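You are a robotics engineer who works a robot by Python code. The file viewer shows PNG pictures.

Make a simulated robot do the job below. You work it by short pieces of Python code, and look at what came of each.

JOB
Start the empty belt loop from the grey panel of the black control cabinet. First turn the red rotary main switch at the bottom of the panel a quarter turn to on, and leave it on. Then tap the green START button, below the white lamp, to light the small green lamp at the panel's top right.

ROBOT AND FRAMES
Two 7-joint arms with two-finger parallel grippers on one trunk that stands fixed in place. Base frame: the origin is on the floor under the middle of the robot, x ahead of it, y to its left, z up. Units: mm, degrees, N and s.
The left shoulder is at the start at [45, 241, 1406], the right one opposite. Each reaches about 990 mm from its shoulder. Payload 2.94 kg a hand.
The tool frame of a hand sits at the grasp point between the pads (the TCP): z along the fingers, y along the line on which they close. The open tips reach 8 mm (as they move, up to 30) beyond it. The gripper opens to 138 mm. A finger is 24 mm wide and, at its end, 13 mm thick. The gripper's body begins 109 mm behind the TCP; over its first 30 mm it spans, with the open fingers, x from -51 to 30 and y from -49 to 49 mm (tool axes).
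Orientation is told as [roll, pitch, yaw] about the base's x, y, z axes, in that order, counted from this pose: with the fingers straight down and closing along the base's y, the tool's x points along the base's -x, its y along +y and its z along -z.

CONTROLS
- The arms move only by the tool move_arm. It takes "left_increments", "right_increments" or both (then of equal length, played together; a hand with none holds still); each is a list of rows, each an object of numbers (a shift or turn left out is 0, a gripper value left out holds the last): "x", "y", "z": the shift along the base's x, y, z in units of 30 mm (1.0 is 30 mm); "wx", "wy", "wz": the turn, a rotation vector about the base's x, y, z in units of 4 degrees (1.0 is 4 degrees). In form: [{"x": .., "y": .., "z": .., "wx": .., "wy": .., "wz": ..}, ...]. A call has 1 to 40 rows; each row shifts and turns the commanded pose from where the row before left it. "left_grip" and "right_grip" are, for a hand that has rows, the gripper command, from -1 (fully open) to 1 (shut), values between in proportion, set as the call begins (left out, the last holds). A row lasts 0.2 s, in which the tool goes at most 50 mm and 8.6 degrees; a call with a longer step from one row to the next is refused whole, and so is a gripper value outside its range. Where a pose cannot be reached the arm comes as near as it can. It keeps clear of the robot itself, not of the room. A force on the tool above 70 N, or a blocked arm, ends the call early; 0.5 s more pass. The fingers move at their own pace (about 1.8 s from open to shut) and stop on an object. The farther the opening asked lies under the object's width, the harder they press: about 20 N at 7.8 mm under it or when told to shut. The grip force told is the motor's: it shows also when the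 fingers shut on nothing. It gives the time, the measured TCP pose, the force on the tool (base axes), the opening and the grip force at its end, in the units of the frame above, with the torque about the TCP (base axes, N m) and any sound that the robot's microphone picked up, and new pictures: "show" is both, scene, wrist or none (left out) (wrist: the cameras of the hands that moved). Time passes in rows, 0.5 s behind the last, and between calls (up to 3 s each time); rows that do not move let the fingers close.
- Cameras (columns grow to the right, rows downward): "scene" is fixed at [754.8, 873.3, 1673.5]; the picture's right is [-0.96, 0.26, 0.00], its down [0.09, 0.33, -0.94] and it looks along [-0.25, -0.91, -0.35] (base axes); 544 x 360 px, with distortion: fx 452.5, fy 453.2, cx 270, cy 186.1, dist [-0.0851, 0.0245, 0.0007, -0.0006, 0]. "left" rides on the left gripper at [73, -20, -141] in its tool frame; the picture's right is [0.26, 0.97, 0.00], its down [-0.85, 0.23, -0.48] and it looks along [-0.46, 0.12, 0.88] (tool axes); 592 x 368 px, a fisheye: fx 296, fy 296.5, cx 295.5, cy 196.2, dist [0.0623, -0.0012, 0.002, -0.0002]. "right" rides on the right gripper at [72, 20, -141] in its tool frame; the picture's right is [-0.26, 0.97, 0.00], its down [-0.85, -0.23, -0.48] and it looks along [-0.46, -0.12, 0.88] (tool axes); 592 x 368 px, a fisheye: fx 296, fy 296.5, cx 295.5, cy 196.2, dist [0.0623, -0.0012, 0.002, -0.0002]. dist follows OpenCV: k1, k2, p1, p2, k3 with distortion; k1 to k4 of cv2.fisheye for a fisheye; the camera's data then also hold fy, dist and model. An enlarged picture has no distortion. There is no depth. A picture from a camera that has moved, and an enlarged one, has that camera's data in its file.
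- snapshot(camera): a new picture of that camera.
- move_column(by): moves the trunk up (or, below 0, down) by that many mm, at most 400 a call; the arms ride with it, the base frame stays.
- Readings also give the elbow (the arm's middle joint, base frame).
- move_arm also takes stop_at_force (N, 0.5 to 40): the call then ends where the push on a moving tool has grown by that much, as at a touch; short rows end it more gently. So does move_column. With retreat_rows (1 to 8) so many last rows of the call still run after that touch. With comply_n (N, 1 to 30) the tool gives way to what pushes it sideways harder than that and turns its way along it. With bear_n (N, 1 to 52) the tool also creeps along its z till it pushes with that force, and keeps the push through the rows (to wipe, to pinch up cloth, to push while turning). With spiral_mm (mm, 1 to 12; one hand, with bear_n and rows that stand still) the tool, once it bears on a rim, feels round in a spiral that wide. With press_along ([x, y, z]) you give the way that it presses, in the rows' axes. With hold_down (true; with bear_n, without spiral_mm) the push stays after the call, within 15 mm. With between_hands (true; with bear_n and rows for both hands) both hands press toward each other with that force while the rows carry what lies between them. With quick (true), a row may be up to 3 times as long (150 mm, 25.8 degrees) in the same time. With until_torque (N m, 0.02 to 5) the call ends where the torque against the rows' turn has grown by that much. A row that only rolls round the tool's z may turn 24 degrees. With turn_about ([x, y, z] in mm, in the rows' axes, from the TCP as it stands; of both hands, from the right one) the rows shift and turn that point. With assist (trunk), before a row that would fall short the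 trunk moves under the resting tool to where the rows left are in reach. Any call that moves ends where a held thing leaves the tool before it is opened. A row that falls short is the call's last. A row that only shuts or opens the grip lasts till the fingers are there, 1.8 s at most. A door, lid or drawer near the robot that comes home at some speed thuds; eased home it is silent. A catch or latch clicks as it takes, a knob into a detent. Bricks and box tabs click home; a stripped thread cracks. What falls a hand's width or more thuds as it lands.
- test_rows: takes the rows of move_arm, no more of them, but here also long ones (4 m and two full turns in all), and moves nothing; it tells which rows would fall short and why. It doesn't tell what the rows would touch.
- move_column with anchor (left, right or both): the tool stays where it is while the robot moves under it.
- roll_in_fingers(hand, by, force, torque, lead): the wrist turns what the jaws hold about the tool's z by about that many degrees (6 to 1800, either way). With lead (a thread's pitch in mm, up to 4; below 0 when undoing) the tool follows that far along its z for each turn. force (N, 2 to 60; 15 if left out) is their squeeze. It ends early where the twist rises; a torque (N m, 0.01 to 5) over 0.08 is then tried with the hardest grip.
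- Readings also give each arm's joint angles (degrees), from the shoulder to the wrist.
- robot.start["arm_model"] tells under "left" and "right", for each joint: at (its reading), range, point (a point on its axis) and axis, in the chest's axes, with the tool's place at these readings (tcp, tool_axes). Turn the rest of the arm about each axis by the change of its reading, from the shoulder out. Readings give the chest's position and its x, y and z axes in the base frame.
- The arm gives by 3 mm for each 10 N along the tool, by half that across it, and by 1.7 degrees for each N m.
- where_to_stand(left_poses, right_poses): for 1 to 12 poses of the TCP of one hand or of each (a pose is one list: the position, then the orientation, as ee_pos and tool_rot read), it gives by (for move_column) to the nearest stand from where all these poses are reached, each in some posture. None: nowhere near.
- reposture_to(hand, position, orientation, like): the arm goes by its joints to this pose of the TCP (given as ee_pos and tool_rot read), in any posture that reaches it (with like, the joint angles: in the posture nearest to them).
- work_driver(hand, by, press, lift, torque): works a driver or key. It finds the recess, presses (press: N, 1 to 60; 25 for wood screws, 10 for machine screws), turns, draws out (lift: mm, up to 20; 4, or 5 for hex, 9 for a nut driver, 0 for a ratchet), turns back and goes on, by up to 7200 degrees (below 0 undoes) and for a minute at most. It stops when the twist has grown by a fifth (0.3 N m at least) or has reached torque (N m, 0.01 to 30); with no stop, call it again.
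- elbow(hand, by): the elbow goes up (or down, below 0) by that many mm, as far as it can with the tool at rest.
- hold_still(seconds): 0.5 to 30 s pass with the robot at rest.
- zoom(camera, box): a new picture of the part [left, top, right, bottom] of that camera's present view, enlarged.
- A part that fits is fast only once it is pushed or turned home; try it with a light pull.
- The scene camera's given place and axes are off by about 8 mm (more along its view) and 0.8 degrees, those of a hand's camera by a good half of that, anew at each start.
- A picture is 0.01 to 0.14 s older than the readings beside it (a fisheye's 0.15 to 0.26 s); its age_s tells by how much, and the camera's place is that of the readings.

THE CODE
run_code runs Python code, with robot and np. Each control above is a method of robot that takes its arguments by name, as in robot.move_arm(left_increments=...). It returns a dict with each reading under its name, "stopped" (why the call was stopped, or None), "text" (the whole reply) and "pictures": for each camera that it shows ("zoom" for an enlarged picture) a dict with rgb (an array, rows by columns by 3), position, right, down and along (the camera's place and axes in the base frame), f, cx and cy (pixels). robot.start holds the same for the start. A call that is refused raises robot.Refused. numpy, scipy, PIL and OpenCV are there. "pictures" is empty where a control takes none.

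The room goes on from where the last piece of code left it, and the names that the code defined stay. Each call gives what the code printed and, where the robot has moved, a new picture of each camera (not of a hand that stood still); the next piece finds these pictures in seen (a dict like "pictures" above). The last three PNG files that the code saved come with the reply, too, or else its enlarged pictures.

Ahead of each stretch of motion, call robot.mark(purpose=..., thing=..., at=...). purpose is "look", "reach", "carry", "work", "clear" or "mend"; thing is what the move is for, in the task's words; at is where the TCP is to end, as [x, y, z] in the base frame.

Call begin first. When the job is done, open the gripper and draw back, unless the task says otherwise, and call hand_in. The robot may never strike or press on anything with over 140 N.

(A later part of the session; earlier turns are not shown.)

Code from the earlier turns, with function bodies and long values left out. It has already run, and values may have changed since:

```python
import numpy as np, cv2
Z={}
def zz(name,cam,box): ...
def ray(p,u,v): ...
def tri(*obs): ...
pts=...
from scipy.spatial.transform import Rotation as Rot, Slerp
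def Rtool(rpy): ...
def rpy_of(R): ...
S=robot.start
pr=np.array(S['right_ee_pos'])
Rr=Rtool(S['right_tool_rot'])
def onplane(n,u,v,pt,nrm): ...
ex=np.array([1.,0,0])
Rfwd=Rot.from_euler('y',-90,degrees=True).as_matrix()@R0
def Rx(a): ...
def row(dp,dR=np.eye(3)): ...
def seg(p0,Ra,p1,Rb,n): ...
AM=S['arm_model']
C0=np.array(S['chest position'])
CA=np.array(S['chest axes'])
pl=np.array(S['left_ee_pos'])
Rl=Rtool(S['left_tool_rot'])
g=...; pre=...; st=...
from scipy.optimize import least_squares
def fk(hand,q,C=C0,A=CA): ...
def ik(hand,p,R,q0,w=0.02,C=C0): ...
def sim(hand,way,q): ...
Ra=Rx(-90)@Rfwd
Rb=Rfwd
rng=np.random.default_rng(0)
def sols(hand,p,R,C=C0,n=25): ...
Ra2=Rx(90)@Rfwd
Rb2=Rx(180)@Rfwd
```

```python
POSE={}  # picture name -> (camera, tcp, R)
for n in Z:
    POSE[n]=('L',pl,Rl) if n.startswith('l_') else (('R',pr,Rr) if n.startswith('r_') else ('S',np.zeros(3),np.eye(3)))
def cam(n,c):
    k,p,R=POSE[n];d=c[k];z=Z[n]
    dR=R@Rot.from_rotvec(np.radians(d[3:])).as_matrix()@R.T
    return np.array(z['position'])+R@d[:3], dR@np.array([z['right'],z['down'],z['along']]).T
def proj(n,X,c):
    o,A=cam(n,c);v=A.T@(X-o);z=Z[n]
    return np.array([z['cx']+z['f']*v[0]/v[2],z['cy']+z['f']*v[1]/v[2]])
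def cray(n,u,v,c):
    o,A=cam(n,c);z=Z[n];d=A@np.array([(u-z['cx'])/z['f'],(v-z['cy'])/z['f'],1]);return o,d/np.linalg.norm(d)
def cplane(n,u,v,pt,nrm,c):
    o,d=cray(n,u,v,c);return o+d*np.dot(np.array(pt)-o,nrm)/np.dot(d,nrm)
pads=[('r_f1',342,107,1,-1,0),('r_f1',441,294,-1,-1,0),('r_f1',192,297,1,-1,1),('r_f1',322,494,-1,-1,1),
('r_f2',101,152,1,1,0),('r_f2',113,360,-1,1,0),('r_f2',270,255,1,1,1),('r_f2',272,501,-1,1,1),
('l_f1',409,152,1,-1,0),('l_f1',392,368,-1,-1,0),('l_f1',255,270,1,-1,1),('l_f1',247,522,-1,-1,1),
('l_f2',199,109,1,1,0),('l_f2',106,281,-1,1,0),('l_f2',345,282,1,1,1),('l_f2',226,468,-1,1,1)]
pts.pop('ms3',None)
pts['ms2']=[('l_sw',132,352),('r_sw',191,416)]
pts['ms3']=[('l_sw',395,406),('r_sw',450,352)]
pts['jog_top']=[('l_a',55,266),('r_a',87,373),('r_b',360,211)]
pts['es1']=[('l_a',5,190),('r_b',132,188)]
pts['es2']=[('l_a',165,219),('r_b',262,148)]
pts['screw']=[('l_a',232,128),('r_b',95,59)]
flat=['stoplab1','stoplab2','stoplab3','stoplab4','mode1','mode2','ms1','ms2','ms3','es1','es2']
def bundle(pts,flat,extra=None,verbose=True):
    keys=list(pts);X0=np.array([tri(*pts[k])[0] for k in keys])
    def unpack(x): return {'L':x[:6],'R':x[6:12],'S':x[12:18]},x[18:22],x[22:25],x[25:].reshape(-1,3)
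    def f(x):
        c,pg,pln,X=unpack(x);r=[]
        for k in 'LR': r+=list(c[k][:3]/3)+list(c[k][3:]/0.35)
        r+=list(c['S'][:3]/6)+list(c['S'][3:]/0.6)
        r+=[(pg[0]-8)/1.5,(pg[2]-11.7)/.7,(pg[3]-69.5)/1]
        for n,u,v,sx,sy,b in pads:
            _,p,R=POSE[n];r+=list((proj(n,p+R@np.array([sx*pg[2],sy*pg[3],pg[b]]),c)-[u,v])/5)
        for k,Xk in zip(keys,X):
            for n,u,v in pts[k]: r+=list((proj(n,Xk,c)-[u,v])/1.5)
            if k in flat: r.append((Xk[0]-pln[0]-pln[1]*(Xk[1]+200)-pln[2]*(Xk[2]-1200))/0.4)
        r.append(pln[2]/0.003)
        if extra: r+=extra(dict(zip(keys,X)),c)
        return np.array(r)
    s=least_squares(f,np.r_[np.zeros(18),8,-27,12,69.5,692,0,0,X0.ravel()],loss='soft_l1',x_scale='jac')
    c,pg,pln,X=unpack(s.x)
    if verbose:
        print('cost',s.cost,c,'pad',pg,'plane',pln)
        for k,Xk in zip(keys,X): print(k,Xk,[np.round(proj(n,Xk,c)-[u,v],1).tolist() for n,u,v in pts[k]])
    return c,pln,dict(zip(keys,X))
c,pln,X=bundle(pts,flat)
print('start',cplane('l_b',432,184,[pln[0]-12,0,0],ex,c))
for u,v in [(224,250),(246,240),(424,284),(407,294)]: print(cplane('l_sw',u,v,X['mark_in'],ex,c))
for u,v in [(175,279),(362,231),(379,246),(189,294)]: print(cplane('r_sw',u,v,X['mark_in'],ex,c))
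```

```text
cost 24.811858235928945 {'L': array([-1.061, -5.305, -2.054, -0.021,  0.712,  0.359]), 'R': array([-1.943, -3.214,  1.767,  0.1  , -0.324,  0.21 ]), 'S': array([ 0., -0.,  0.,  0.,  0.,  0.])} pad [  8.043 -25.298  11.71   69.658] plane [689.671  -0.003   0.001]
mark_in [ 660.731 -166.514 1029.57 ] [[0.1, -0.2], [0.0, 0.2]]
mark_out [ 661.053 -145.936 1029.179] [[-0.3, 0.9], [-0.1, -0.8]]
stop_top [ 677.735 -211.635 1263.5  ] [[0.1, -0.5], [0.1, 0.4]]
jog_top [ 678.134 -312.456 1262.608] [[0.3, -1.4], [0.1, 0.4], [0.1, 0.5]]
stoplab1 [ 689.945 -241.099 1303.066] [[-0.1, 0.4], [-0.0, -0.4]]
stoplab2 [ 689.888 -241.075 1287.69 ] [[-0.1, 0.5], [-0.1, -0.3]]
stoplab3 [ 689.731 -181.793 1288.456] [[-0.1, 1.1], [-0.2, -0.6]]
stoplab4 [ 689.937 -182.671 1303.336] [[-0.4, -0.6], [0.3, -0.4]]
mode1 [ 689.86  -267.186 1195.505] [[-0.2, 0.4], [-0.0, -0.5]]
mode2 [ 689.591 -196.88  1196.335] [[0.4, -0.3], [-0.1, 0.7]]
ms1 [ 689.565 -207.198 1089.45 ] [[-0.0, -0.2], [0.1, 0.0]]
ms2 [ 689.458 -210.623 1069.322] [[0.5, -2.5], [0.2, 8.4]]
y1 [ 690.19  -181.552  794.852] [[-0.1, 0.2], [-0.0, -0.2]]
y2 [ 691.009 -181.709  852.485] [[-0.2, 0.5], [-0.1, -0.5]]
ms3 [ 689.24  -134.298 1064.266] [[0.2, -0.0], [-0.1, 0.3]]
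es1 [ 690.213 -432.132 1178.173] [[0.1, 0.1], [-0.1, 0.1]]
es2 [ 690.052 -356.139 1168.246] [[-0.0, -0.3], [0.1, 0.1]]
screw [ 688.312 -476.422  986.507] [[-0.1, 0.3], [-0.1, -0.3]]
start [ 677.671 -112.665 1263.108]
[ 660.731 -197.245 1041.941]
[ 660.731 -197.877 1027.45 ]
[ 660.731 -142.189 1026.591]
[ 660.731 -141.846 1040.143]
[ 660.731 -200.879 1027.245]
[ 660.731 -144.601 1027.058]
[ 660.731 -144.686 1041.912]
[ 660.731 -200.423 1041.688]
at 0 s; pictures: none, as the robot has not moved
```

```python
def ease(n,ramp=0.25):
    t=(np.arange(n)+.5)/n;v=np.minimum(1,np.minimum(t,1-t)/ramp);v=np.sin(v*np.pi/2);return np.r_[0,np.cumsum(v)/v.sum()]
def path(p0,Ra,p1,Rb,n,ctrl=None):
    s=ease(n);sl=Slerp([0,1],Rot.from_matrix([Ra,Rb]));p0=np.array(p0,float);p1=np.array(p1,float)
    if ctrl is None: Pp=[p0+(p1-p0)*a for a in s]
    elif len(ctrl)==1: Pp=[(1-a)**2*p0+2*a*(1-a)*np.array(ctrl[0])+a*a*p1 for a in s]
    else: Pp=[(1-a)**3*p0+3*a*(1-a)**2*np.array(ctrl[0])+3*a*a*(1-a)*np.array(ctrl[1])+a**3*p1 for a in s]
    Rs=[sl(min(1,a)).as_matrix() for a in s]
    rows=[{k:float(v) for k,v in row(Pp[i+1]-Pp[i],Rs[i+1]@Rs[i].T).items()} for i in range(n)]
    return rows,Pp,Rs
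pre=np.array([595,-171.5,1030.]);g=np.array([646,-171.5,1030.]);st=np.array([650,-112.5,1263.])
rows1,Pp,Rs=path(pl,Rl,pre,Ra,21)
body=np.array([[sx*15,sy*100,z] for sx in(-1,1) for sy in(-1,1) for z in (30,-60)]+[[100,-20,-120],[-51,49,-109],[-51,-49,-109]])
print([int(max((p+body@R.T)[:,0])) for p,R in zip(Pp,Rs)])
print(max(np.linalg.norm([r['wx'],r['wy'],r['wz']])*4 for r in rows1),max(np.linalg.norm([r['x'],r['y'],r['z']])*30 for r in rows1))
Rb=Rx(5)@Rfwd
bk=g-[45,0,0]
rows=rows1+seg(pre,Ra,g,Ra,2)+seg(g,Ra,g,Rb,6)+seg(g,Rb,bk,Rb,2)+seg(bk,Rb,st-[45,0,0],Rb,6)+seg(st-[45,0,0],Rb,st+[8,0,0],Rb,2)
print(len(rows),robot.test_rows(left_increments=rows)['text'])
for d in ([0,-10,-10],[0,-10,10],[0,10,-10]):
    d=np.array(d)
    rows=rows1+seg(pre,Ra,g+d,Ra,2)+seg(g,Ra,g,Rb,6)+seg(g,Rb,bk,Rb,2)+seg(bk,Rb,st-[45,0,0],Rb,6)+seg(st-[45,0,0],Rb,st+[8,0,0],Rb,2)
    print(d,robot.test_rows(left_increments=rows)['text'])
```

```text
[597, 597, 596, 594, 591, 595, 604, 613, 620, 626, 631, 635, 638, 639, 640, 639, 637, 634, 631, 627, 625, 625]
6.970098521396318 28.128667651439688
39 every row is in reach
[  0 -10 -10] every row is in reach
[  0 -10  10] every row is in reach
[  0  10 -10] every row is in reach
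at 0 s; pictures: scene
```

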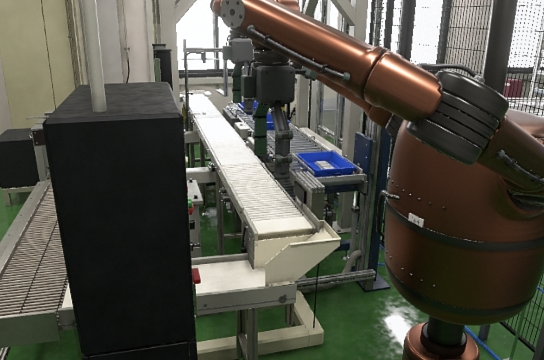

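```python
robot.mark(purpose='reach',thing='red rotary main switch',at=[float(v) for v in pre])
r=robot.move_arm(left_increments=rows1,left_grip=0.4)
print(r['text']);last=r
```

```text
time: 4.9
left_ee_pos: [593.9, -173.7, 1031.9]
left_tool_rot: [-89.8, 0.0, 90.1]
left_contact_force: [-0.4, -0.3, 0.2]
left_moment: [0.0, 0.02, 0.01]
left_gripper_width: 41.5
left_finger_force: 0.1
left_joint angles: [90.2, -15.1, -119.5, 67.9, -164.7, 96.7, 44.5]
left_elbow: [345.8, 35.9, 1315.2]
right_ee_pos: [505.6, -334.5, 1453.6]
right_tool_rot: [0.1, 0.1, 0.0]
right_contact_force: [0.2, 0.0, -0.2]
right_moment: [0.0, 0.01, -0.03]
right_gripper_width: 137.9
right_finger_force: 0.1
right_joint angles: [104.6, 76.5, -70.5, 78.0, -71.3, 115.2, -151.0]
right_elbow: [256.4, -514.9, 1552.2]
left joints allow a turn about the tool's z of: [220.0, -120.0]
trunk travel left (down, up): [-550.0, 184.0]
chest position: [3.8, -0.4, 1378.2]
chest axes: [[0.9999, 0.0, -0.0101], [0.0, 1.0, 0.0004], [0.0101, -0.0004, 0.9999]]
at 5 s; pictures: scene, left
```

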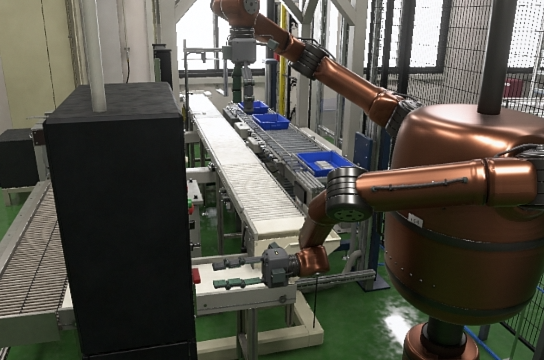

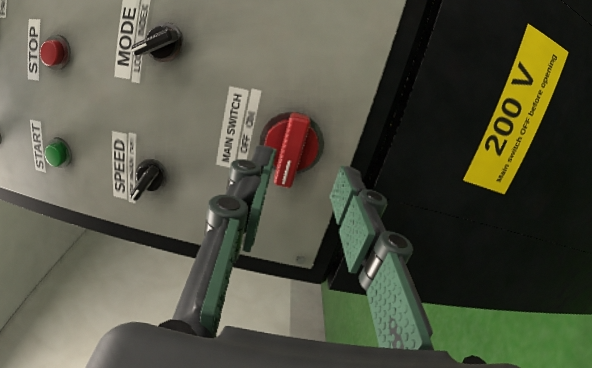

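```python
p1=np.array(last['left_ee_pos']);R1=Rtool(last['left_tool_rot'])
for n,b in [('m_sw',[215,85,335,205]),('m_f',[240,130,380,270]),('m_st',[10,20,180,190])]:
    zz(n,'left',b);POSE[n]=('L',p1,R1)
```

```text
m_sw {'position': array([ 452.9, -246.4, 1051.4]), 'right': array([-0.001, -0.263, -0.965]), 'down': array([-0.477,  0.848, -0.231]), 'along': array([ 0.879,  0.46 , -0.126]), 'f': 1380.3, 'cx': 399.1, 'cy': 549.9, 'age_s': 0.17, 'rgb': (592, 592, 3)}
m_f {'position': array([ 452.9, -246.4, 1051.4]), 'right': array([-0.001, -0.263, -0.965]), 'down': array([-0.477,  0.848, -0.231]), 'along': array([ 0.879,  0.46 , -0.126]), 'f': 1206.8, 'cx': 232.7, 'cy': 279.1, 'age_s': 0.17, 'rgb': (592, 592, 3)}
m_st {'position': array([ 452.9, -246.4, 1051.4]), 'right': array([-0.001, -0.263, -0.965]), 'down': array([-0.477,  0.848, -0.231]), 'along': array([ 0.879,  0.46 , -0.126]), 'f': 535.6, 'cx': 809.8, 'cy': 551.1, 'age_s': 0.17, 'rgb': (592, 592, 3)}
at 5 s; pictures: m_sw.png, m_f.png, m_st.png
```

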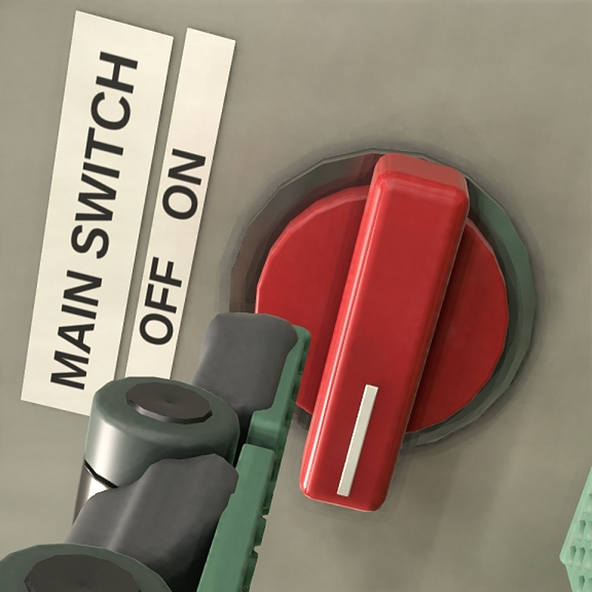

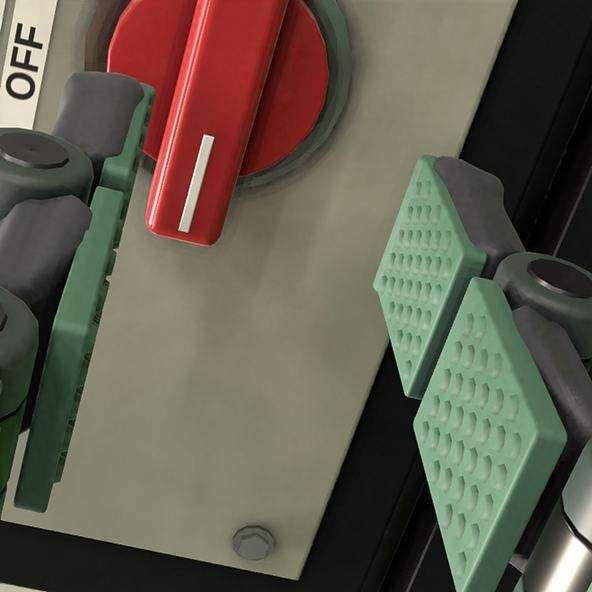

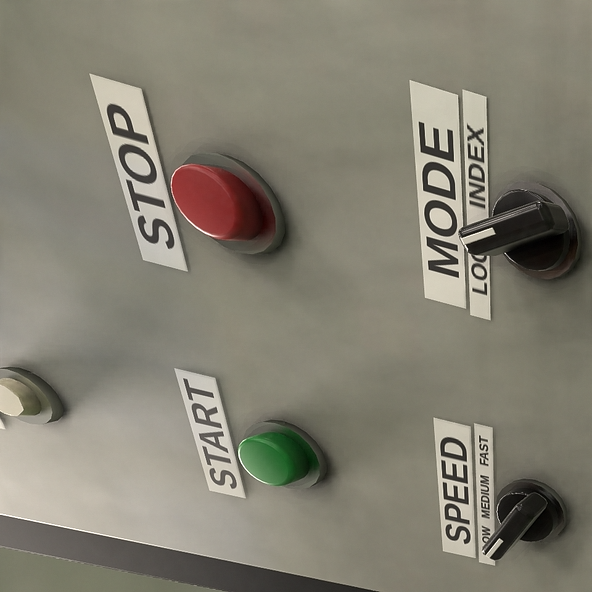

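```python
pts['mark_in']=[('l_sw',343,267),('r_sw',291,252),('m_sw',371.5,386)]
pts['mark_out']=[('l_sw',409,283),('r_sw',360,236),('m_sw',343.5,495)]
pts['ms1']=[('l_sw',105,371),('r_sw',222,449),('m_sw',77,11)]
pts['ms2']=[('l_sw',132,352),('r_sw',199,427),('m_sw',187,28)]
pts['ms4']=[('l_sw',146,346),('r_sw',191,416),('m_sw',235,41)]
pts['stoplab1']=[('l_a',135,354),('r_a',307,422),('m_st',90,73)]
pts['stoplab2']=[('l_a',170,340),('r_a',293,396),('m_st',139,87)]
pts['stoplab3']=[('l_a',303,368),('r_a',459,362),('m_st',188,271)]
pts['stoplab4']=[('l_a',274,384),('r_a',476,387),('m_st',142,260)]
pts['mode1']=[('l_a',282,267),('r_a',168,287),('m_st',410,80)]
pts['mode2']=[('l_a',405,296),('r_a',326,250),('m_st',425,298)]
pts['stop_top']=[('l_a',277,314),('r_a',347,316),('m_st',204,202)]
pts['corner']=[('l_f1',557,134),('m_f',298,579)]
pts['screw2']=[('l_f1',518,131),('m_f',254,544)]
flat=['stoplab1','stoplab2','stoplab3','stoplab4','mode1','mode2','ms1','ms2','ms3','ms4','es1','es2','corner']
c,pln,X=bundle(pts,flat)
xs=X['stop_top'][0]
print('start',cplane('m_st',264,459,[xs,0,0],ex,c),cplane('l_b',432,184,[xs,0,0],ex,c))
def circ(Q):
    Q=np.array(Q);A=np.c_[2*Q[:,1],2*Q[:,2],np.ones(len(Q))];s=np.linalg.lstsq(A,Q[:,1]**2+Q[:,2]**2,rcond=None)[0];return s[:2],np.sqrt(s[2]+s[0]**2+s[1]**2)
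print('bezel',circ([cplane('m_sw',u,v,[pln[0]-2,0,0],ex,c) for u,v in [(231,290),(246,232),(283,184),(330,158),(385,148),(440,156),(495,190),(530,245),(537,300),(522,365),(480,418),(425,445)]]))
print('disc',circ([cplane('m_sw',u,v,[pln[0]-10,0,0],ex,c) for u,v in [(256,300),(268,255),(300,215),(345,195),(480,238),(503,275),(506,325),(490,375),(455,412),(415,430)]]))
print('handle',[cplane('m_sw',u,v,X['mark_in']+[1.5,0,0],ex,c) for u,v in [(372,180),(468,200),(300,492),(383,508),(420,185),(341,505)]])
for u,v in [(420,155),(374,287),(468,256),(408,396)]:
    print('pad',R1.T@(cplane('m_f',u,v,p1+R1[:,1]*21.3,R1[:,1],c)-p1))
for u,v,s in [(420,155,1),(374,287,-1),(154,87,1)]:
    print('padx',R1.T@(cplane('m_f',u,v,p1+R1[:,0]*11.7*s,R1[:,0],c)-p1))
```

```text
cost 25.52005560644679 {'L': array([ 0.94 , -4.554, -3.297,  0.24 ,  0.225,  0.561]), 'R': array([-0.313, -3.945,  0.747, -0.178, -0.746,  0.079]), 'S': array([ 0.,  0., -0., -0.,  0., -0.])} pad [  7.825 -25.702  11.842  70.288] plane [688.058   0.004  -0.001]
mark_in [ 660.203 -166.015 1039.81 ] [[0.1, -0.3], [-0.4, 0.6], [-0.1, 0.3]]
mark_out [ 660.473 -145.589 1039.56 ] [[-0.2, 0.7], [-0.2, -0.5], [-0.0, 0.1]]
stop_top [ 675.906 -211.233 1269.933] [[-0.4, -0.6], [0.1, 0.3], [0.2, 0.3]]
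jog_top [ 675.921 -311.117 1269.475] [[0.3, -1.5], [0.1, 0.4], [0.1, 0.5]]
stoplab1 [ 687.8   -240.515 1309.118] [[-0.2, 0.3], [0.2, -0.4], [0.1, -0.2]]
stoplab2 [ 687.753 -240.517 1294.015] [[-0.5, 0.4], [-0.0, -0.3], [0.2, 0.2]]
stoplab3 [ 688.137 -181.815 1294.135] [[-0.2, 1.2], [-1.2, -0.6], [-0.6, 1.5]]
stoplab4 [ 687.959 -182.416 1309.496] [[-1.2, -0.4], [1.1, -0.2], [1.2, -0.4]]
mode1 [ 687.843 -266.118 1203.377] [[-0.6, 0.1], [-0.2, -0.6], [-0.1, 0.3]]
mode2 [ 688.025 -196.216 1203.617] [[0.7, -0.2], [0.1, 0.5], [-0.0, -0.4]]
ms1 [ 688.054 -206.129 1099.636] [[-0.8, -0.2], [1.2, 0.2], [0.4, -0.0]]
ms2 [ 688.077 -208.121 1082.   ] [[0.6, 0.7], [-0.1, -0.6], [-0.1, -0.4]]
y1 [ 689.628 -180.373  812.885] [[0.1, -0.4], [0.1, 0.4]]
y2 [ 690.297 -180.628  868.558] [[-0.0, 0.0], [-0.0, -0.0]]
ms3 [ 688.268 -134.078 1074.095] [[0.4, 0.0], [-0.2, 0.8]]
es1 [ 687.118 -428.094 1188.04 ] [[-0.1, -0.1], [0.1, -0.1]]
es2 [ 687.509 -353.513 1177.478] [[-0.2, -0.6], [0.3, -0.2]]
screw [ 686.027 -470.359 1001.282] [[-0.1, 0.5], [-0.1, -0.4]]
ms4 [ 688.13  -208.184 1074.054] [[1.7, -0.3], [0.2, 0.0], [-0.2, -0.8]]
corner [689.131 -41.497 985.105] [[-0.3, -0.7], [-0.2, 0.4]]
screw2 [686.506 -52.111 999.804] [[-0.3, 0.2], [0.1, 0.3]]
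start [ 675.906 -113.131 1269.574] [ 675.906 -112.446 1269.476]
bezel (array([-171.42 , 1039.206]), np.float64(27.51076531198087))
disc (array([-171.851, 1039.948]), np.float64(21.837320177285832))
handle [array([ 661.703, -197.996, 1047.793]), array([ 661.703, -198.783, 1032.797]), array([ 661.703, -143.683, 1046.768]), array([ 661.703, -144.332, 1032.321]), array([ 661.703, -199.122, 1040.518]), array([ 661.703, -143.057, 1039.426])]
pad [12.285 21.3   28.375]
pad [-11.068  21.3    27.44 ]
pad [ 14.813  21.3   -10.66 ]
pad [-7.859 21.3   -8.967]
padx [11.7   21.729 30.029]
padx [-11.7    21.636  28.726]
padx [ 11.7   -20.669  30.643]
at 5 s; pictures: none, as the robot has not moved
```

```python
ez=np.array([0,0,1.])
print([cplane('l_sw',u,v,[0,0,1047.7],ez,c) for u,v in [(232,299),(403,339)]],[cplane('r_sw',u,v,[0,0,1047.7],ez,c) for u,v in [(195,338),(376,295)]])
print('disc near edge',cplane('l_sw',305,344,[0,0,1039.7+22],ez,c),cplane('r_sw',300,341,[0,0,1039.7+22],ez,c))
d=np.array([49.3,1.0,8.8])
rows2,_,_=path(np.zeros(3),Ra,d,Ra,7,ctrl=[[14,1.0,8.8],[25,1.0,8.8]])
print(robot.test_rows(left_increments=rows2)['text'])
robot.mark(purpose='reach',thing='red rotary main switch',at=[644,-171.5,1039.7])
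r=robot.move_arm(left_increments=rows2,stop_at_force=6)
print(r['text']);last=r
p2=np.array(last['left_ee_pos']);R2=Rtool(last['left_tool_rot'])
zz('g_sw','left',[225,95,385,255]);POSE['g_sw']=('L',p2,R2)
zz('g_sc','scene',[175,245,265,305])
```

```text
[array([ 676.98 , -196.627, 1047.7  ]), array([ 676.285, -143.504, 1047.7  ])] [array([ 676.004, -198.498, 1047.7  ]), array([ 676.77 , -144.936, 1047.7  ])]
disc near edge [ 680.319 -167.37  1061.7  ] [ 678.898 -171.959 1061.7  ]
every row is in reach
time: 7.6
left_ee_pos: [643.4, -171.6, 1039.2]
left_tool_rot: [-89.8, -0.1, 90.0]
left_contact_force: [-0.7, -0.3, -0.8]
left_moment: [0.02, -0.01, 0.01]
left_gripper_width: 41.5
left_finger_force: 0.0
left_joint angles: [89.9, -14.1, -120.4, 61.0, -165.0, 89.1, 43.4]
left_elbow: [351.0, 38.1, 1318.8]
right_ee_pos: [505.3, -334.4, 1453.1]
right_tool_rot: [0.1, 0.1, 0.0]
right_contact_force: [-0.8, -0.3, 0.3]
right_moment: [-0.01, -0.02, -0.01]
right_gripper_width: 137.9
right_finger_force: 0.1
right_joint angles: [104.3, 76.7, -70.5, 78.5, -71.2, 114.7, -150.8]
right_elbow: [254.0, -514.3, 1556.2]
left joints allow a turn about the tool's z of: [220.0, -120.0]
trunk travel left (down, up): [-550.0, 184.0]
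chest position: [5.2, -0.3, 1381.6]
chest axes: [[1.0, 0.0, -0.0097], [0.0, 1.0, 0.0005], [0.0097, -0.0005, 1.0]]
g_sw {'position': array([ 502.8, -244.8, 1060.1]), 'right': array([-0.002, -0.261, -0.965]), 'down': array([-0.478,  0.848, -0.229]), 'along': array([ 0.878,  0.461, -0.126]), 'f': 1038.5, 'cx': 259.2, 'cy': 377.0, 'age_s': 0.169, 'rgb': (592, 592, 3)}
g_sc {'position': array([ 754.8,  873.3, 1673.5]), 'right': array([-0.965,  0.263,  0.   ]), 'down': array([ 0.091,  0.334, -0.938]), 'along': array([-0.247, -0.905, -0.346]), 'f': 2666.6, 'cx': 568.9, 'cy': -347.2, 'age_s': 0.063, 'rgb': (358, 544, 3)}
at 8 s; pictures: scene, left, g_sw.png, g_sc.png
```

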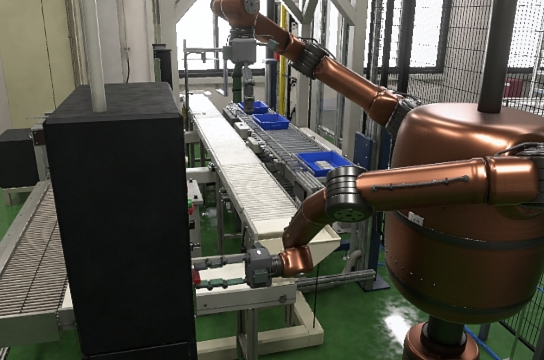

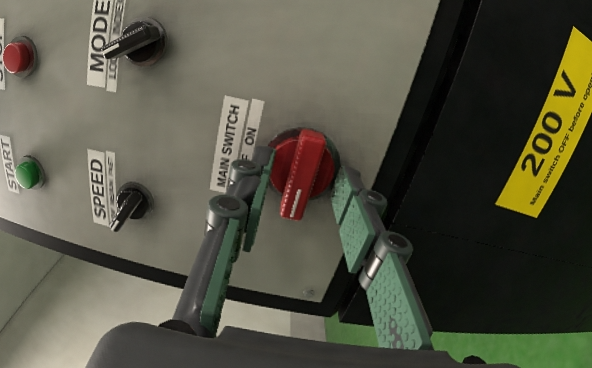

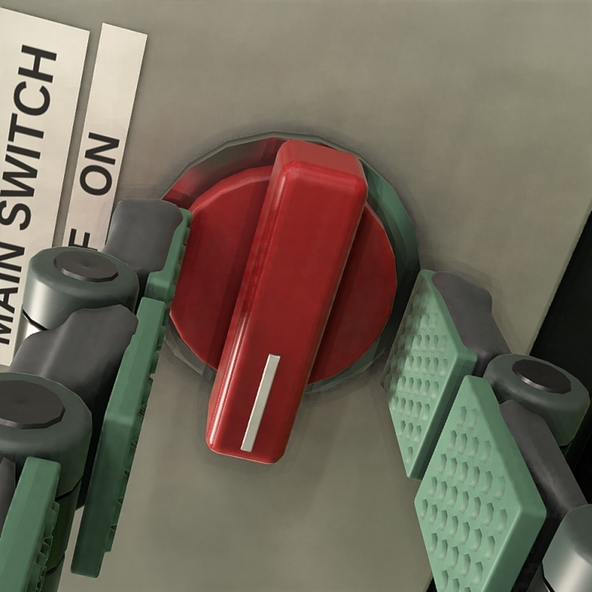

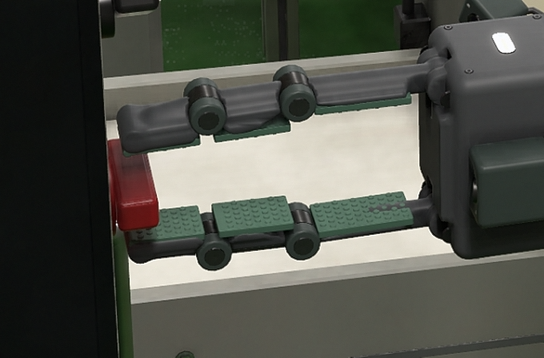

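```python
pts['mark_in'].append(('g_sw',274.5,355));pts['mark_out'].append(('g_sw',246,450.5))
pts['ms2'].append(('g_sw',102,23));pts['ms4'].append(('g_sw',147,34))
c,pln,X=bundle(pts,flat,verbose=False)
print(c['L'],pln,X['mark_in'],X['mark_out'],X['stop_top'])
print([cplane('g_sw',u,v,X['mark_in'],ex,c) for u,v in [(274.5,355),(246,450.5)]])
print('disc',circ([cplane('g_sw',u,v,[679,0,0],ex,c) for u,v in [(192,212),(220,185),(258,170),(368,208),(390,243),(396,285),(385,330),(355,365),(315,383),(210,365),(180,335)]]))
turn=[dict(wx=a/4) for a in np.diff(ease(14))*92]
print(robot.test_rows(left_increments=turn)['text'])
```

```text
[ 1.043 -4.531 -4.67   0.283  0.333  0.543] [687.429   0.004  -0.   ] [ 659.448 -166.532 1040.499] [ 659.78  -146.117 1040.159] [ 675.345 -211.563 1270.912]
[array([ 659.448, -167.035, 1041.658]), array([ 659.448, -146.763, 1041.632])]
disc (array([-172.084, 1041.594]), np.float64(22.095000696647155))
every row is in reach
at 8 s; pictures: scene
```

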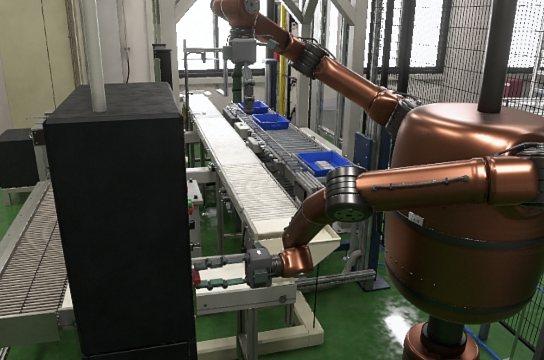

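```python
robot.mark(purpose='reach',thing='red rotary main switch',at=[643.5,-171.8,1040.8])
r=robot.move_arm(left_increments=[dict(y=-0.3/30,z=1.3/30),dict(),dict(),dict()],left_grip=1.0)
print(r['text']);last=r
zz('h_sw','left',[225,95,385,255]);POSE['h_sw']=('L',np.array(last['left_ee_pos']),Rtool(last['left_tool_rot']))
```

```text
time: 8.5
left_ee_pos: [642.3, -173.0, 1039.2]
left_tool_rot: [-89.7, -0.1, 90.0]
left_contact_force: [-0.9, 1.1, -0.5]
left_mean force: [-0.92, 0.92, 0.02]
left_moment: [-0.02, 0.03, -0.02]
left_gripper_width: 15.0
left_finger_force: 19.8
left_joint angles: [90.2, -14.0, -120.3, 61.4, -164.8, 89.2, 43.4]
left_elbow: [351.1, 36.9, 1321.3]
right_ee_pos: [505.1, -334.1, 1453.2]
right_tool_rot: [0.1, 0.1, 0.0]
right_contact_force: [-0.8, -0.3, 0.4]
right_mean force: [-0.19, 0.01, 0.31]
right_moment: [0.01, -0.03, -0.03]
right_gripper_width: 137.9
right_finger_force: 0.1
right_joint angles: [104.2, 76.7, -70.5, 78.5, -71.2, 114.7, -150.8]
right_elbow: [254.0, -514.3, 1556.2]
left joints allow a turn about the tool's z of: [220.0, -120.0]
trunk travel left (down, up): [-550.0, 184.0]
chest position: [5.0, -0.1, 1381.6]
chest axes: [[1.0, 0.0001, -0.0095], [-0.0001, 1.0, 0.0004], [0.0095, -0.0004, 1.0]]
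h_sw {'position': array([ 501.9, -245.2, 1059.2]), 'right': array([-0.003, -0.26 , -0.966]), 'down': array([-0.48 ,  0.848, -0.227]), 'along': array([ 0.877,  0.463, -0.127]), 'f': 1038.5, 'cx': 259.2, 'cy': 377.0, 'age_s': 0.193, 'rgb': (592, 592, 3)}
at 9 s; pictures: scene, left, h_sw.png
```

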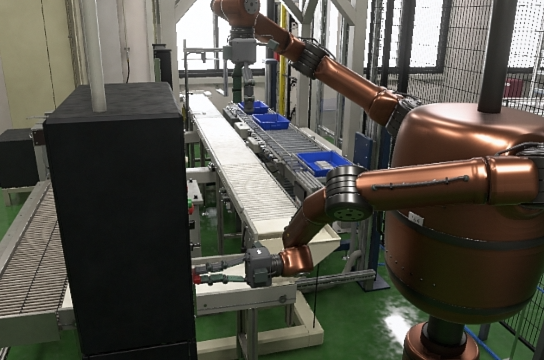

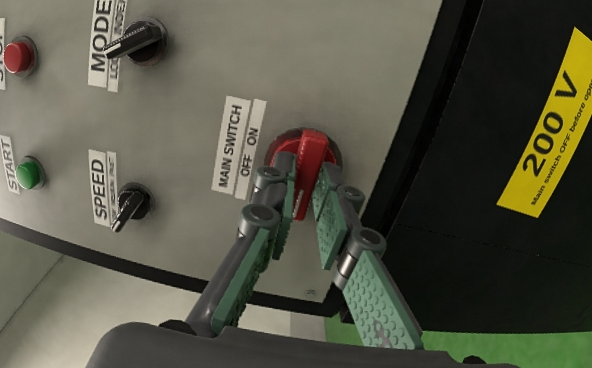

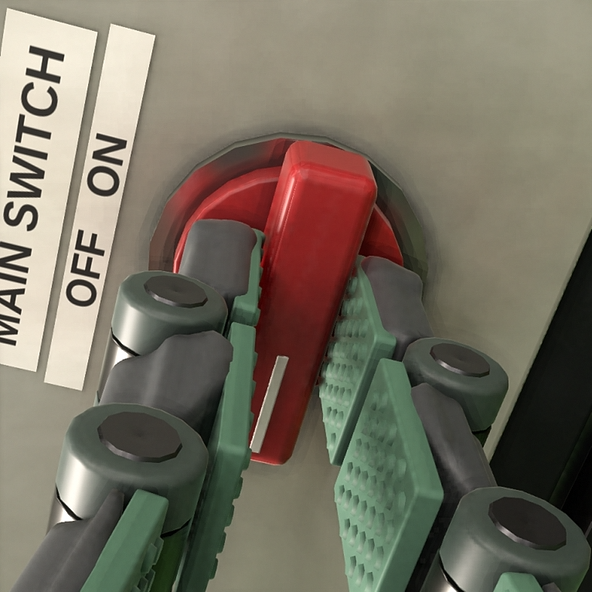

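```python
turn=[dict(wx=float(a/4)) for a in np.diff(ease(15))*90]
robot.mark(purpose='work',thing='red rotary main switch',at=[643,-172,1040])
r=robot.move_arm(left_increments=turn,until_torque=0.9)
print(r['text']);last=r
zz('t_sw','left',[215,85,395,265]);POSE['t_sw']=('L',np.array(last['left_ee_pos']),Rtool(last['left_tool_rot']))
zz('t_r','right',[354,117,434,177])
```

```text
time: 11.9
left_ee_pos: [642.5, -171.9, 1039.2]
left_tool_rot: [-88.9, -89.9, 89.2]
left_contact_force: [-1.2, 1.8, -0.1]
left_moment: [-0.12, 0.02, 0.16]
left_gripper_width: 15.5
left_finger_force: 19.6
left_joint angles: [95.6, -19.7, -130.5, 58.3, -152.5, 85.6, -39.3]
left_elbow: [330.6, 8.5, 1337.8]
right_ee_pos: [505.7, -334.3, 1453.7]
right_tool_rot: [0.0, 0.1, 0.0]
right_contact_force: [0.3, -0.4, -0.3]
right_moment: [-0.01, -0.04, -0.02]
right_gripper_width: 137.9
right_finger_force: 0.1
right_joint angles: [104.3, 76.7, -70.5, 78.5, -71.2, 114.8, -150.8]
right_elbow: [254.0, -514.3, 1556.2]
left joints allow a turn about the tool's z of: [130.0, -210.0]
trunk travel left (down, up): [-550.0, 184.0]
chest position: [5.2, -0.0, 1381.4]
chest axes: [[1.0, 0.0, -0.0097], [0.0, 1.0, 0.0003], [0.0097, -0.0003, 1.0]]
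t_sw {'position': array([ 501.7, -191.5,  966.6]), 'right': array([-0.002,  0.964, -0.265]), 'down': array([-0.477,  0.232,  0.848]), 'along': array([0.879, 0.128, 0.46 ]), 'f': 910.7, 'cx': 263.1, 'cy': 368.6, 'age_s': 0.175, 'rgb': (592, 592, 3)}
t_r {'position': array([ 432.9, -315. , 1593.8]), 'right': array([0.261, 0.965, 0.003]), 'down': array([ 0.849, -0.231,  0.475]), 'along': array([ 0.459, -0.122, -0.88 ]), 'f': 1920.4, 'cx': -384.6, 'cy': 637.3, 'age_s': 0.177, 'rgb': (592, 592, 3)}
at 12 s; pictures: scene, left, t_sw.png, t_r.png
```

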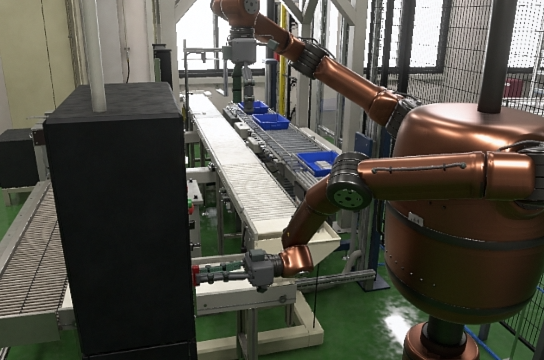

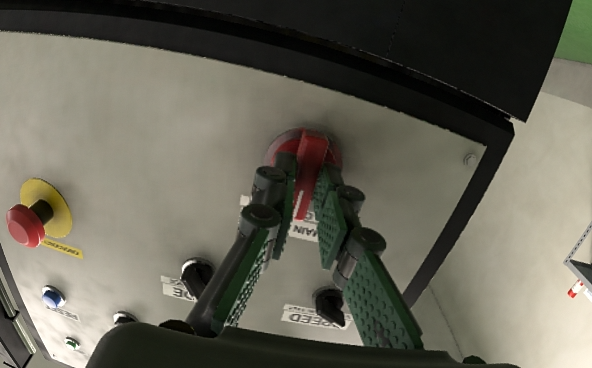

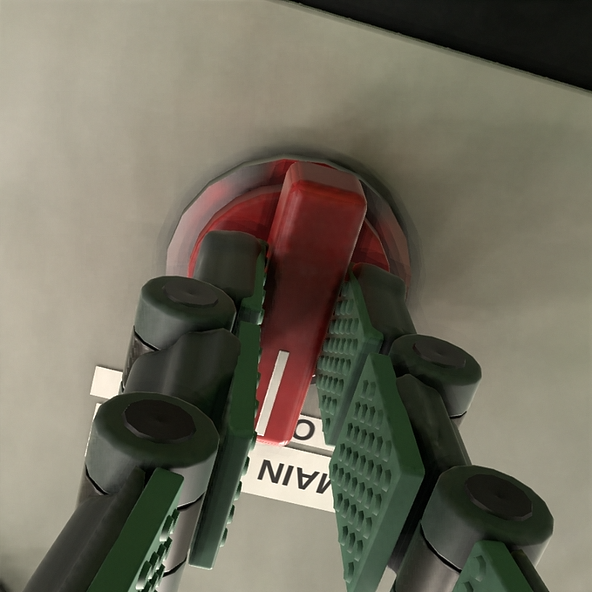

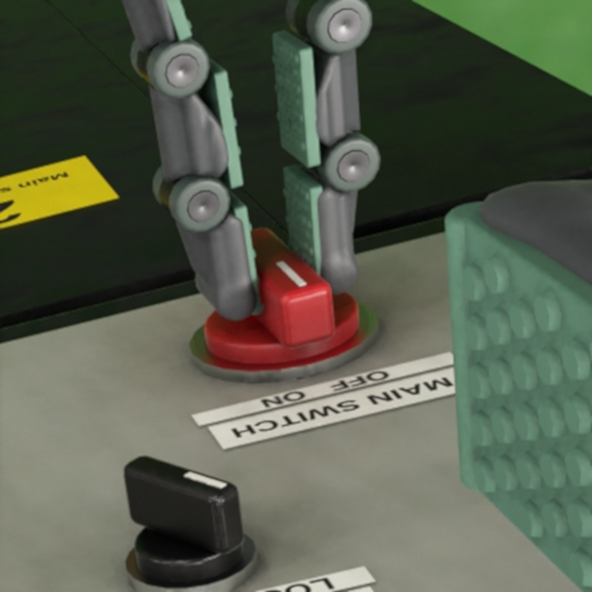

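```python
a=cplane('t_sw',283,351.5,X['mark_in'],ex,c);b=cplane('t_sw',259.5,434,X['mark_in'],ex,c)
print(a,b,np.degrees(np.arctan2(b[2]-a[2],b[1]-a[1])))
POSE['t_r']=('R',pr,Rr);Z['t_r']={**Z['t_r'],**{k:Z['r_sw'][k] for k in('position','right','down','along')}}
a=cplane('t_r',281,262,X['mark_in'],ex,c);b=cplane('t_r',302,286,X['mark_in'],ex,c)
print(a,b,np.degrees(np.arctan2(b[2]-a[2],b[1]-a[1])))
zz('t_r2','right',[230,160,410,340]);zz('t_r3','right',[460,170,590,300]);zz('t_s','scene',[160,150,250,300])
```

```text
[ 659.448 -171.214 1044.672] [ 659.448 -170.82  1064.705] 88.87204123281121
[ 659.448 -171.046 1045.68 ] [ 659.448 -171.646 1067.019] 91.61058151324137
t_r2 {'position': array([ 432.9, -315. , 1593.8]), 'right': array([0.261, 0.965, 0.003]), 'down': array([ 0.849, -0.231,  0.475]), 'along': array([ 0.459, -0.122, -0.88 ]), 'f': 880.4, 'cx': 211.0, 'cy': 113.3, 'age_s': 0.177, 'rgb': (592, 592, 3)}
t_r3 {'position': array([ 432.9, -315. , 1593.8]), 'right': array([0.261, 0.965, 0.003]), 'down': array([ 0.849, -0.231,  0.475]), 'along': array([ 0.459, -0.122, -0.88 ]), 'f': 706.0, 'cx': -429.8, 'cy': 159.2, 'age_s': 0.177, 'rgb': (592, 592, 3)}
t_s {'position': array([ 754.8,  873.3, 1673.5]), 'right': array([-0.965,  0.263,  0.   ]), 'down': array([ 0.091,  0.334, -0.938]), 'along': array([-0.247, -0.905, -0.346]), 'f': 1073.7, 'cx': 427.4, 'cy': 86.0, 'age_s': 0.102, 'rgb': (358, 544, 3)}
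at 12 s; pictures: t_r2.png, t_r3.png, t_s.png
```

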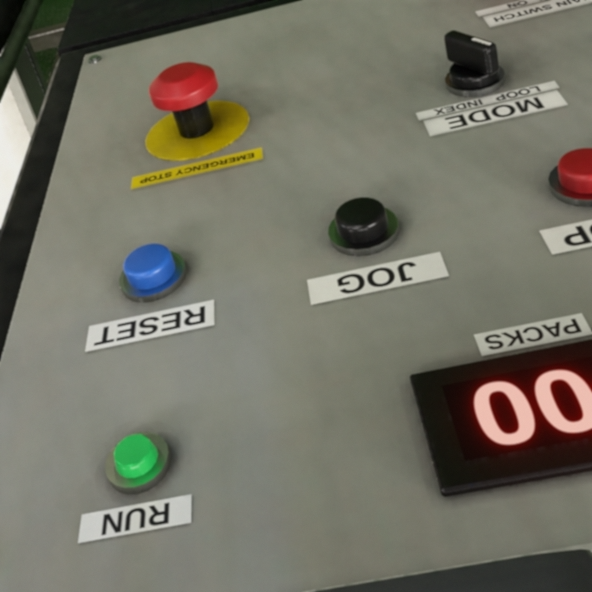

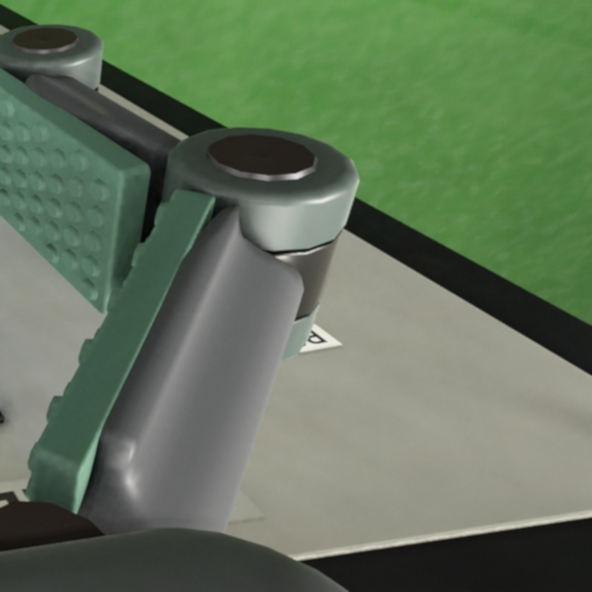

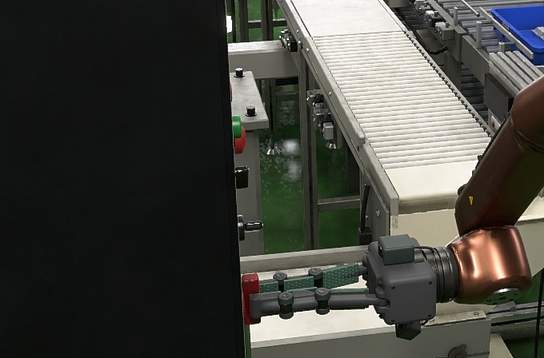

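```python
pc=np.array([643.0,-171.9,1039.8])
bk=np.array([610,-171.9,1039.8]);ps=np.array([622,-113.0,1270.4])
rowsA=[dict(),dict()]+path(pc,Rfwd,bk,Rfwd,3)[0]
rowsB,Pp,_=path(bk,Rfwd,ps,Rfwd,10,ctrl=[[598,-160,1090],[595,-113,1270]])
print(np.round(Pp), max(np.linalg.norm([r['x'],r['y'],r['z']])*30 for r in rowsB))
t=robot.test_rows(left_increments=rowsA+rowsB+[dict(x=1.1)])['text'];print(t)
if 'every row' in t:
    robot.mark(purpose='clear',thing='red rotary main switch',at=[float(v) for v in bk])
    r=robot.move_arm(left_increments=rowsA,left_grip=0.52)
    print(r['stopped'],r['left_ee_pos'],r['left_contact_force'],r['left_gripper_width'])
    if not r['stopped']:
        robot.mark(purpose='reach',thing='green START button',at=[float(v) for v in ps])
        r=robot.move_arm(left_increments=rowsB,left_grip=1.0)
    print(r['text']);last=r
    p3=np.array(last['left_ee_pos']);R3=Rtool(last['left_tool_rot'])
    zz('p_st','left',[225,85,385,245]);POSE['p_st']=('L',p3,R3)
    zz('p_r','right',[354,117,474,237])
```

```text
[[ 610. -172. 1040.]
 [ 609. -170. 1046.]
 [ 606. -165. 1067.]
 [ 603. -157. 1099.]
 [ 601. -148. 1136.]
 [ 601. -138. 1174.]
 [ 603. -129. 1210.]
 [ 607. -121. 1240.]
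 [ 613. -115. 1261.]
 [ 619. -113. 1270.]
 [ 622. -113. 1270.]] 39.17311107597092
every row is in reach
None [609.0, -172.1, 1039.8] [0.1, -0.7, -1.0] 33.1
time: 16.2
left_ee_pos: [621.1, -112.4, 1271.7]
left_tool_rot: [-30.2, -90.0, 30.5]
left_contact_force: [0.2, 0.2, 0.0]
left_moment: [-0.02, 0.0, -0.02]
left_gripper_width: 0.1
left_finger_force: 14.2
left_joint angles: [126.5, 3.5, -117.1, 96.9, -142.1, 90.1, -38.9]
left_elbow: [337.3, 66.6, 1569.5]
right_ee_pos: [505.6, -334.1, 1454.5]
right_tool_rot: [0.1, 0.1, 0.0]
right_contact_force: [0.0, -0.3, 0.7]
right_moment: [-0.01, -0.02, 0.0]
right_gripper_width: 137.9
right_finger_force: 0.1
right_joint angles: [104.3, 76.7, -70.5, 78.5, -71.2, 114.8, -150.8]
right_elbow: [254.0, -514.3, 1556.2]
left joints allow a turn about the tool's z of: [150.0, -230.0]
trunk travel left (down, up): [-550.0, 184.0]
chest position: [3.4, -1.2, 1381.6]
chest axes: [[1.0, 0.0, -0.0096], [0.0, 1.0, 0.0005], [0.0096, -0.0005, 1.0]]
p_st {'position': array([ 479.4, -133.2, 1198.9]), 'right': array([-0.003,  0.965, -0.263]), 'down': array([-0.475,  0.23 ,  0.85 ]), 'along': array([0.88 , 0.128, 0.457]), 'f': 1030.4, 'cx': 259.0, 'cy': 414.3, 'age_s': 0.191, 'rgb': (592, 592, 3)}
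p_r {'position': array([ 432.7, -315.3, 1593.9]), 'right': array([0.261, 0.965, 0.003]), 'down': array([ 0.849, -0.231,  0.475]), 'along': array([ 0.46 , -0.122, -0.88 ]), 'f': 1221.2, 'cx': -244.6, 'cy': 387.2, 'age_s': 0.193, 'rgb': (592, 592, 3)}
at 16 s; pictures: scene, left, p_st.png, p_r.png
```

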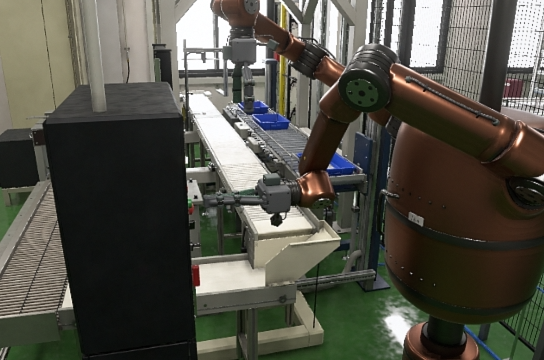

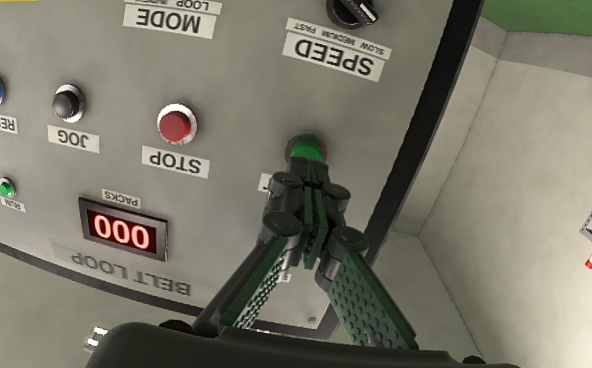

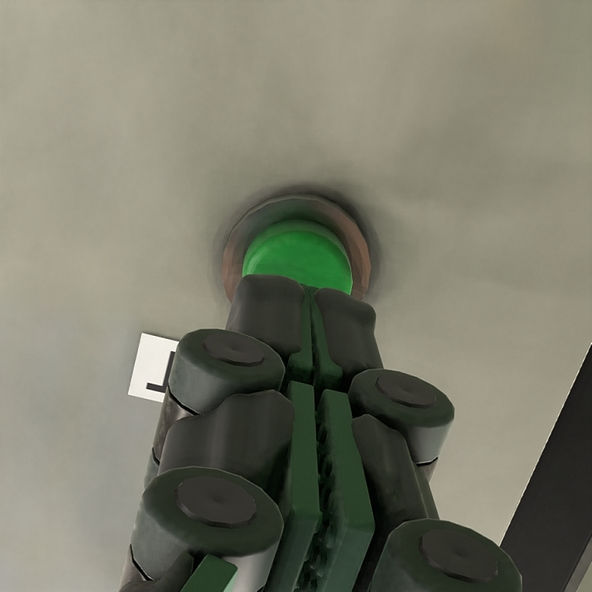

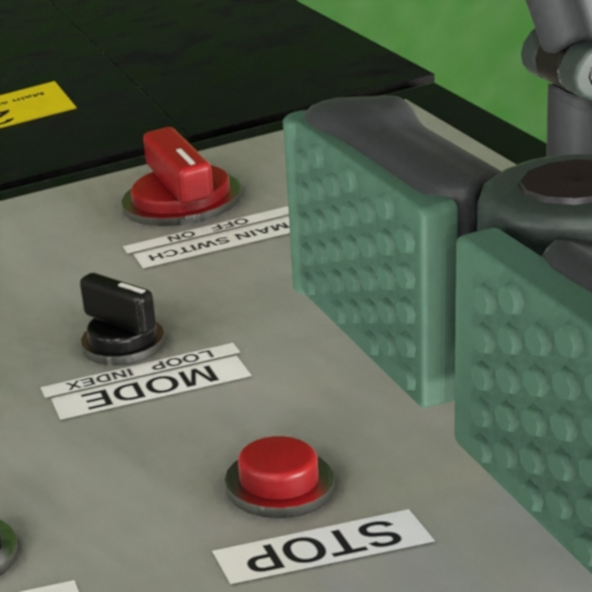

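```python
cc,rad=circ([cplane('p_st',u,v,[686,0,0],ex,c) for u,v in [(224,285),(226,250),(243,218),(270,199),(300,195),(330,202),(357,225),(370,255),(368,290)]])
print('bezel',cc,rad,'tcp',p3, 'tip',R3.T@(cplane('p_st',310,287,p3+R3[:,0]*11.7,R3[:,0],c)-p3))
if np.linalg.norm(cc-p3[1:])<4:
    rows=[dict(x=v/30) for v in [4,5,5,4,3,2,2,2,2,2,2,2]]+[dict(x=v/30) for v in [-10,-15,-10]]
    robot.mark(purpose='work',thing='green START button',at=[650,-113,1270.5])
    r=robot.move_arm(left_increments=rows,stop_at_force=11,retreat_rows=3)
    print(r['text']);last=r
    zz('q_r2','right',[230,160,410,340]);zz('q_l','left',[0,60,200,260])
```

```text
bezel [-110.385 1269.752] 16.116826788083365 tcp [ 621.1 -112.4 1271.7] tip [11.7    0.345 28.182]
time: 21.0
left_ee_pos: [622.7, -112.5, 1271.5]
left_tool_rot: [-29.6, -89.9, 29.9]
left_contact_force: [-0.4, 0.3, -0.6]
left_moment: [0.03, 0.0, 0.02]
left_gripper_width: 0.1
left_finger_force: 14.9
left_joint angles: [126.5, 3.5, -117.2, 96.6, -142.1, 89.8, -38.9]
left_elbow: [338.0, 67.0, 1569.6]
right_ee_pos: [505.6, -334.2, 1454.5]
right_tool_rot: [0.1, 0.1, 0.0]
right_contact_force: [-0.1, 0.4, 0.2]
right_moment: [0.02, 0.01, -0.01]
right_gripper_width: 137.9
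right_finger_force: 0.1
right_joint angles: [104.3, 76.7, -70.5, 78.5, -71.2, 114.8, -150.8]
right_elbow: [254.0, -514.3, 1556.2]
left joints allow a turn about the tool's z of: [150.0, -230.0]
trunk travel left (down, up): [-550.0, 184.0]
chest position: [3.4, -1.3, 1381.6]
chest axes: [[1.0, 0.0, -0.0096], [0.0, 1.0, 0.0005], [0.0096, -0.0005, 1.0]]
heard: click
q_r2 {'position': array([ 432.7, -315.4, 1593.9]), 'right': array([0.262, 0.965, 0.003]), 'down': array([ 0.849, -0.232,  0.475]), 'along': array([ 0.46 , -0.122, -0.88 ]), 'f': 880.4, 'cx': 211.0, 'cy': 113.3, 'age_s': 0.176, 'rgb': (592, 592, 3)}
q_l {'position': array([ 482.1, -133.3, 1198.1]), 'right': array([-0.005,  0.965, -0.263]), 'down': array([-0.475,  0.23 ,  0.85 ]), 'along': array([0.88 , 0.129, 0.457]), 'f': 501.9, 'cx': 759.1, 'cy': 394.2, 'age_s': 0.174, 'rgb': (592, 592, 3)}
at 21 s; pictures: scene, q_r2.png, q_l.png
```

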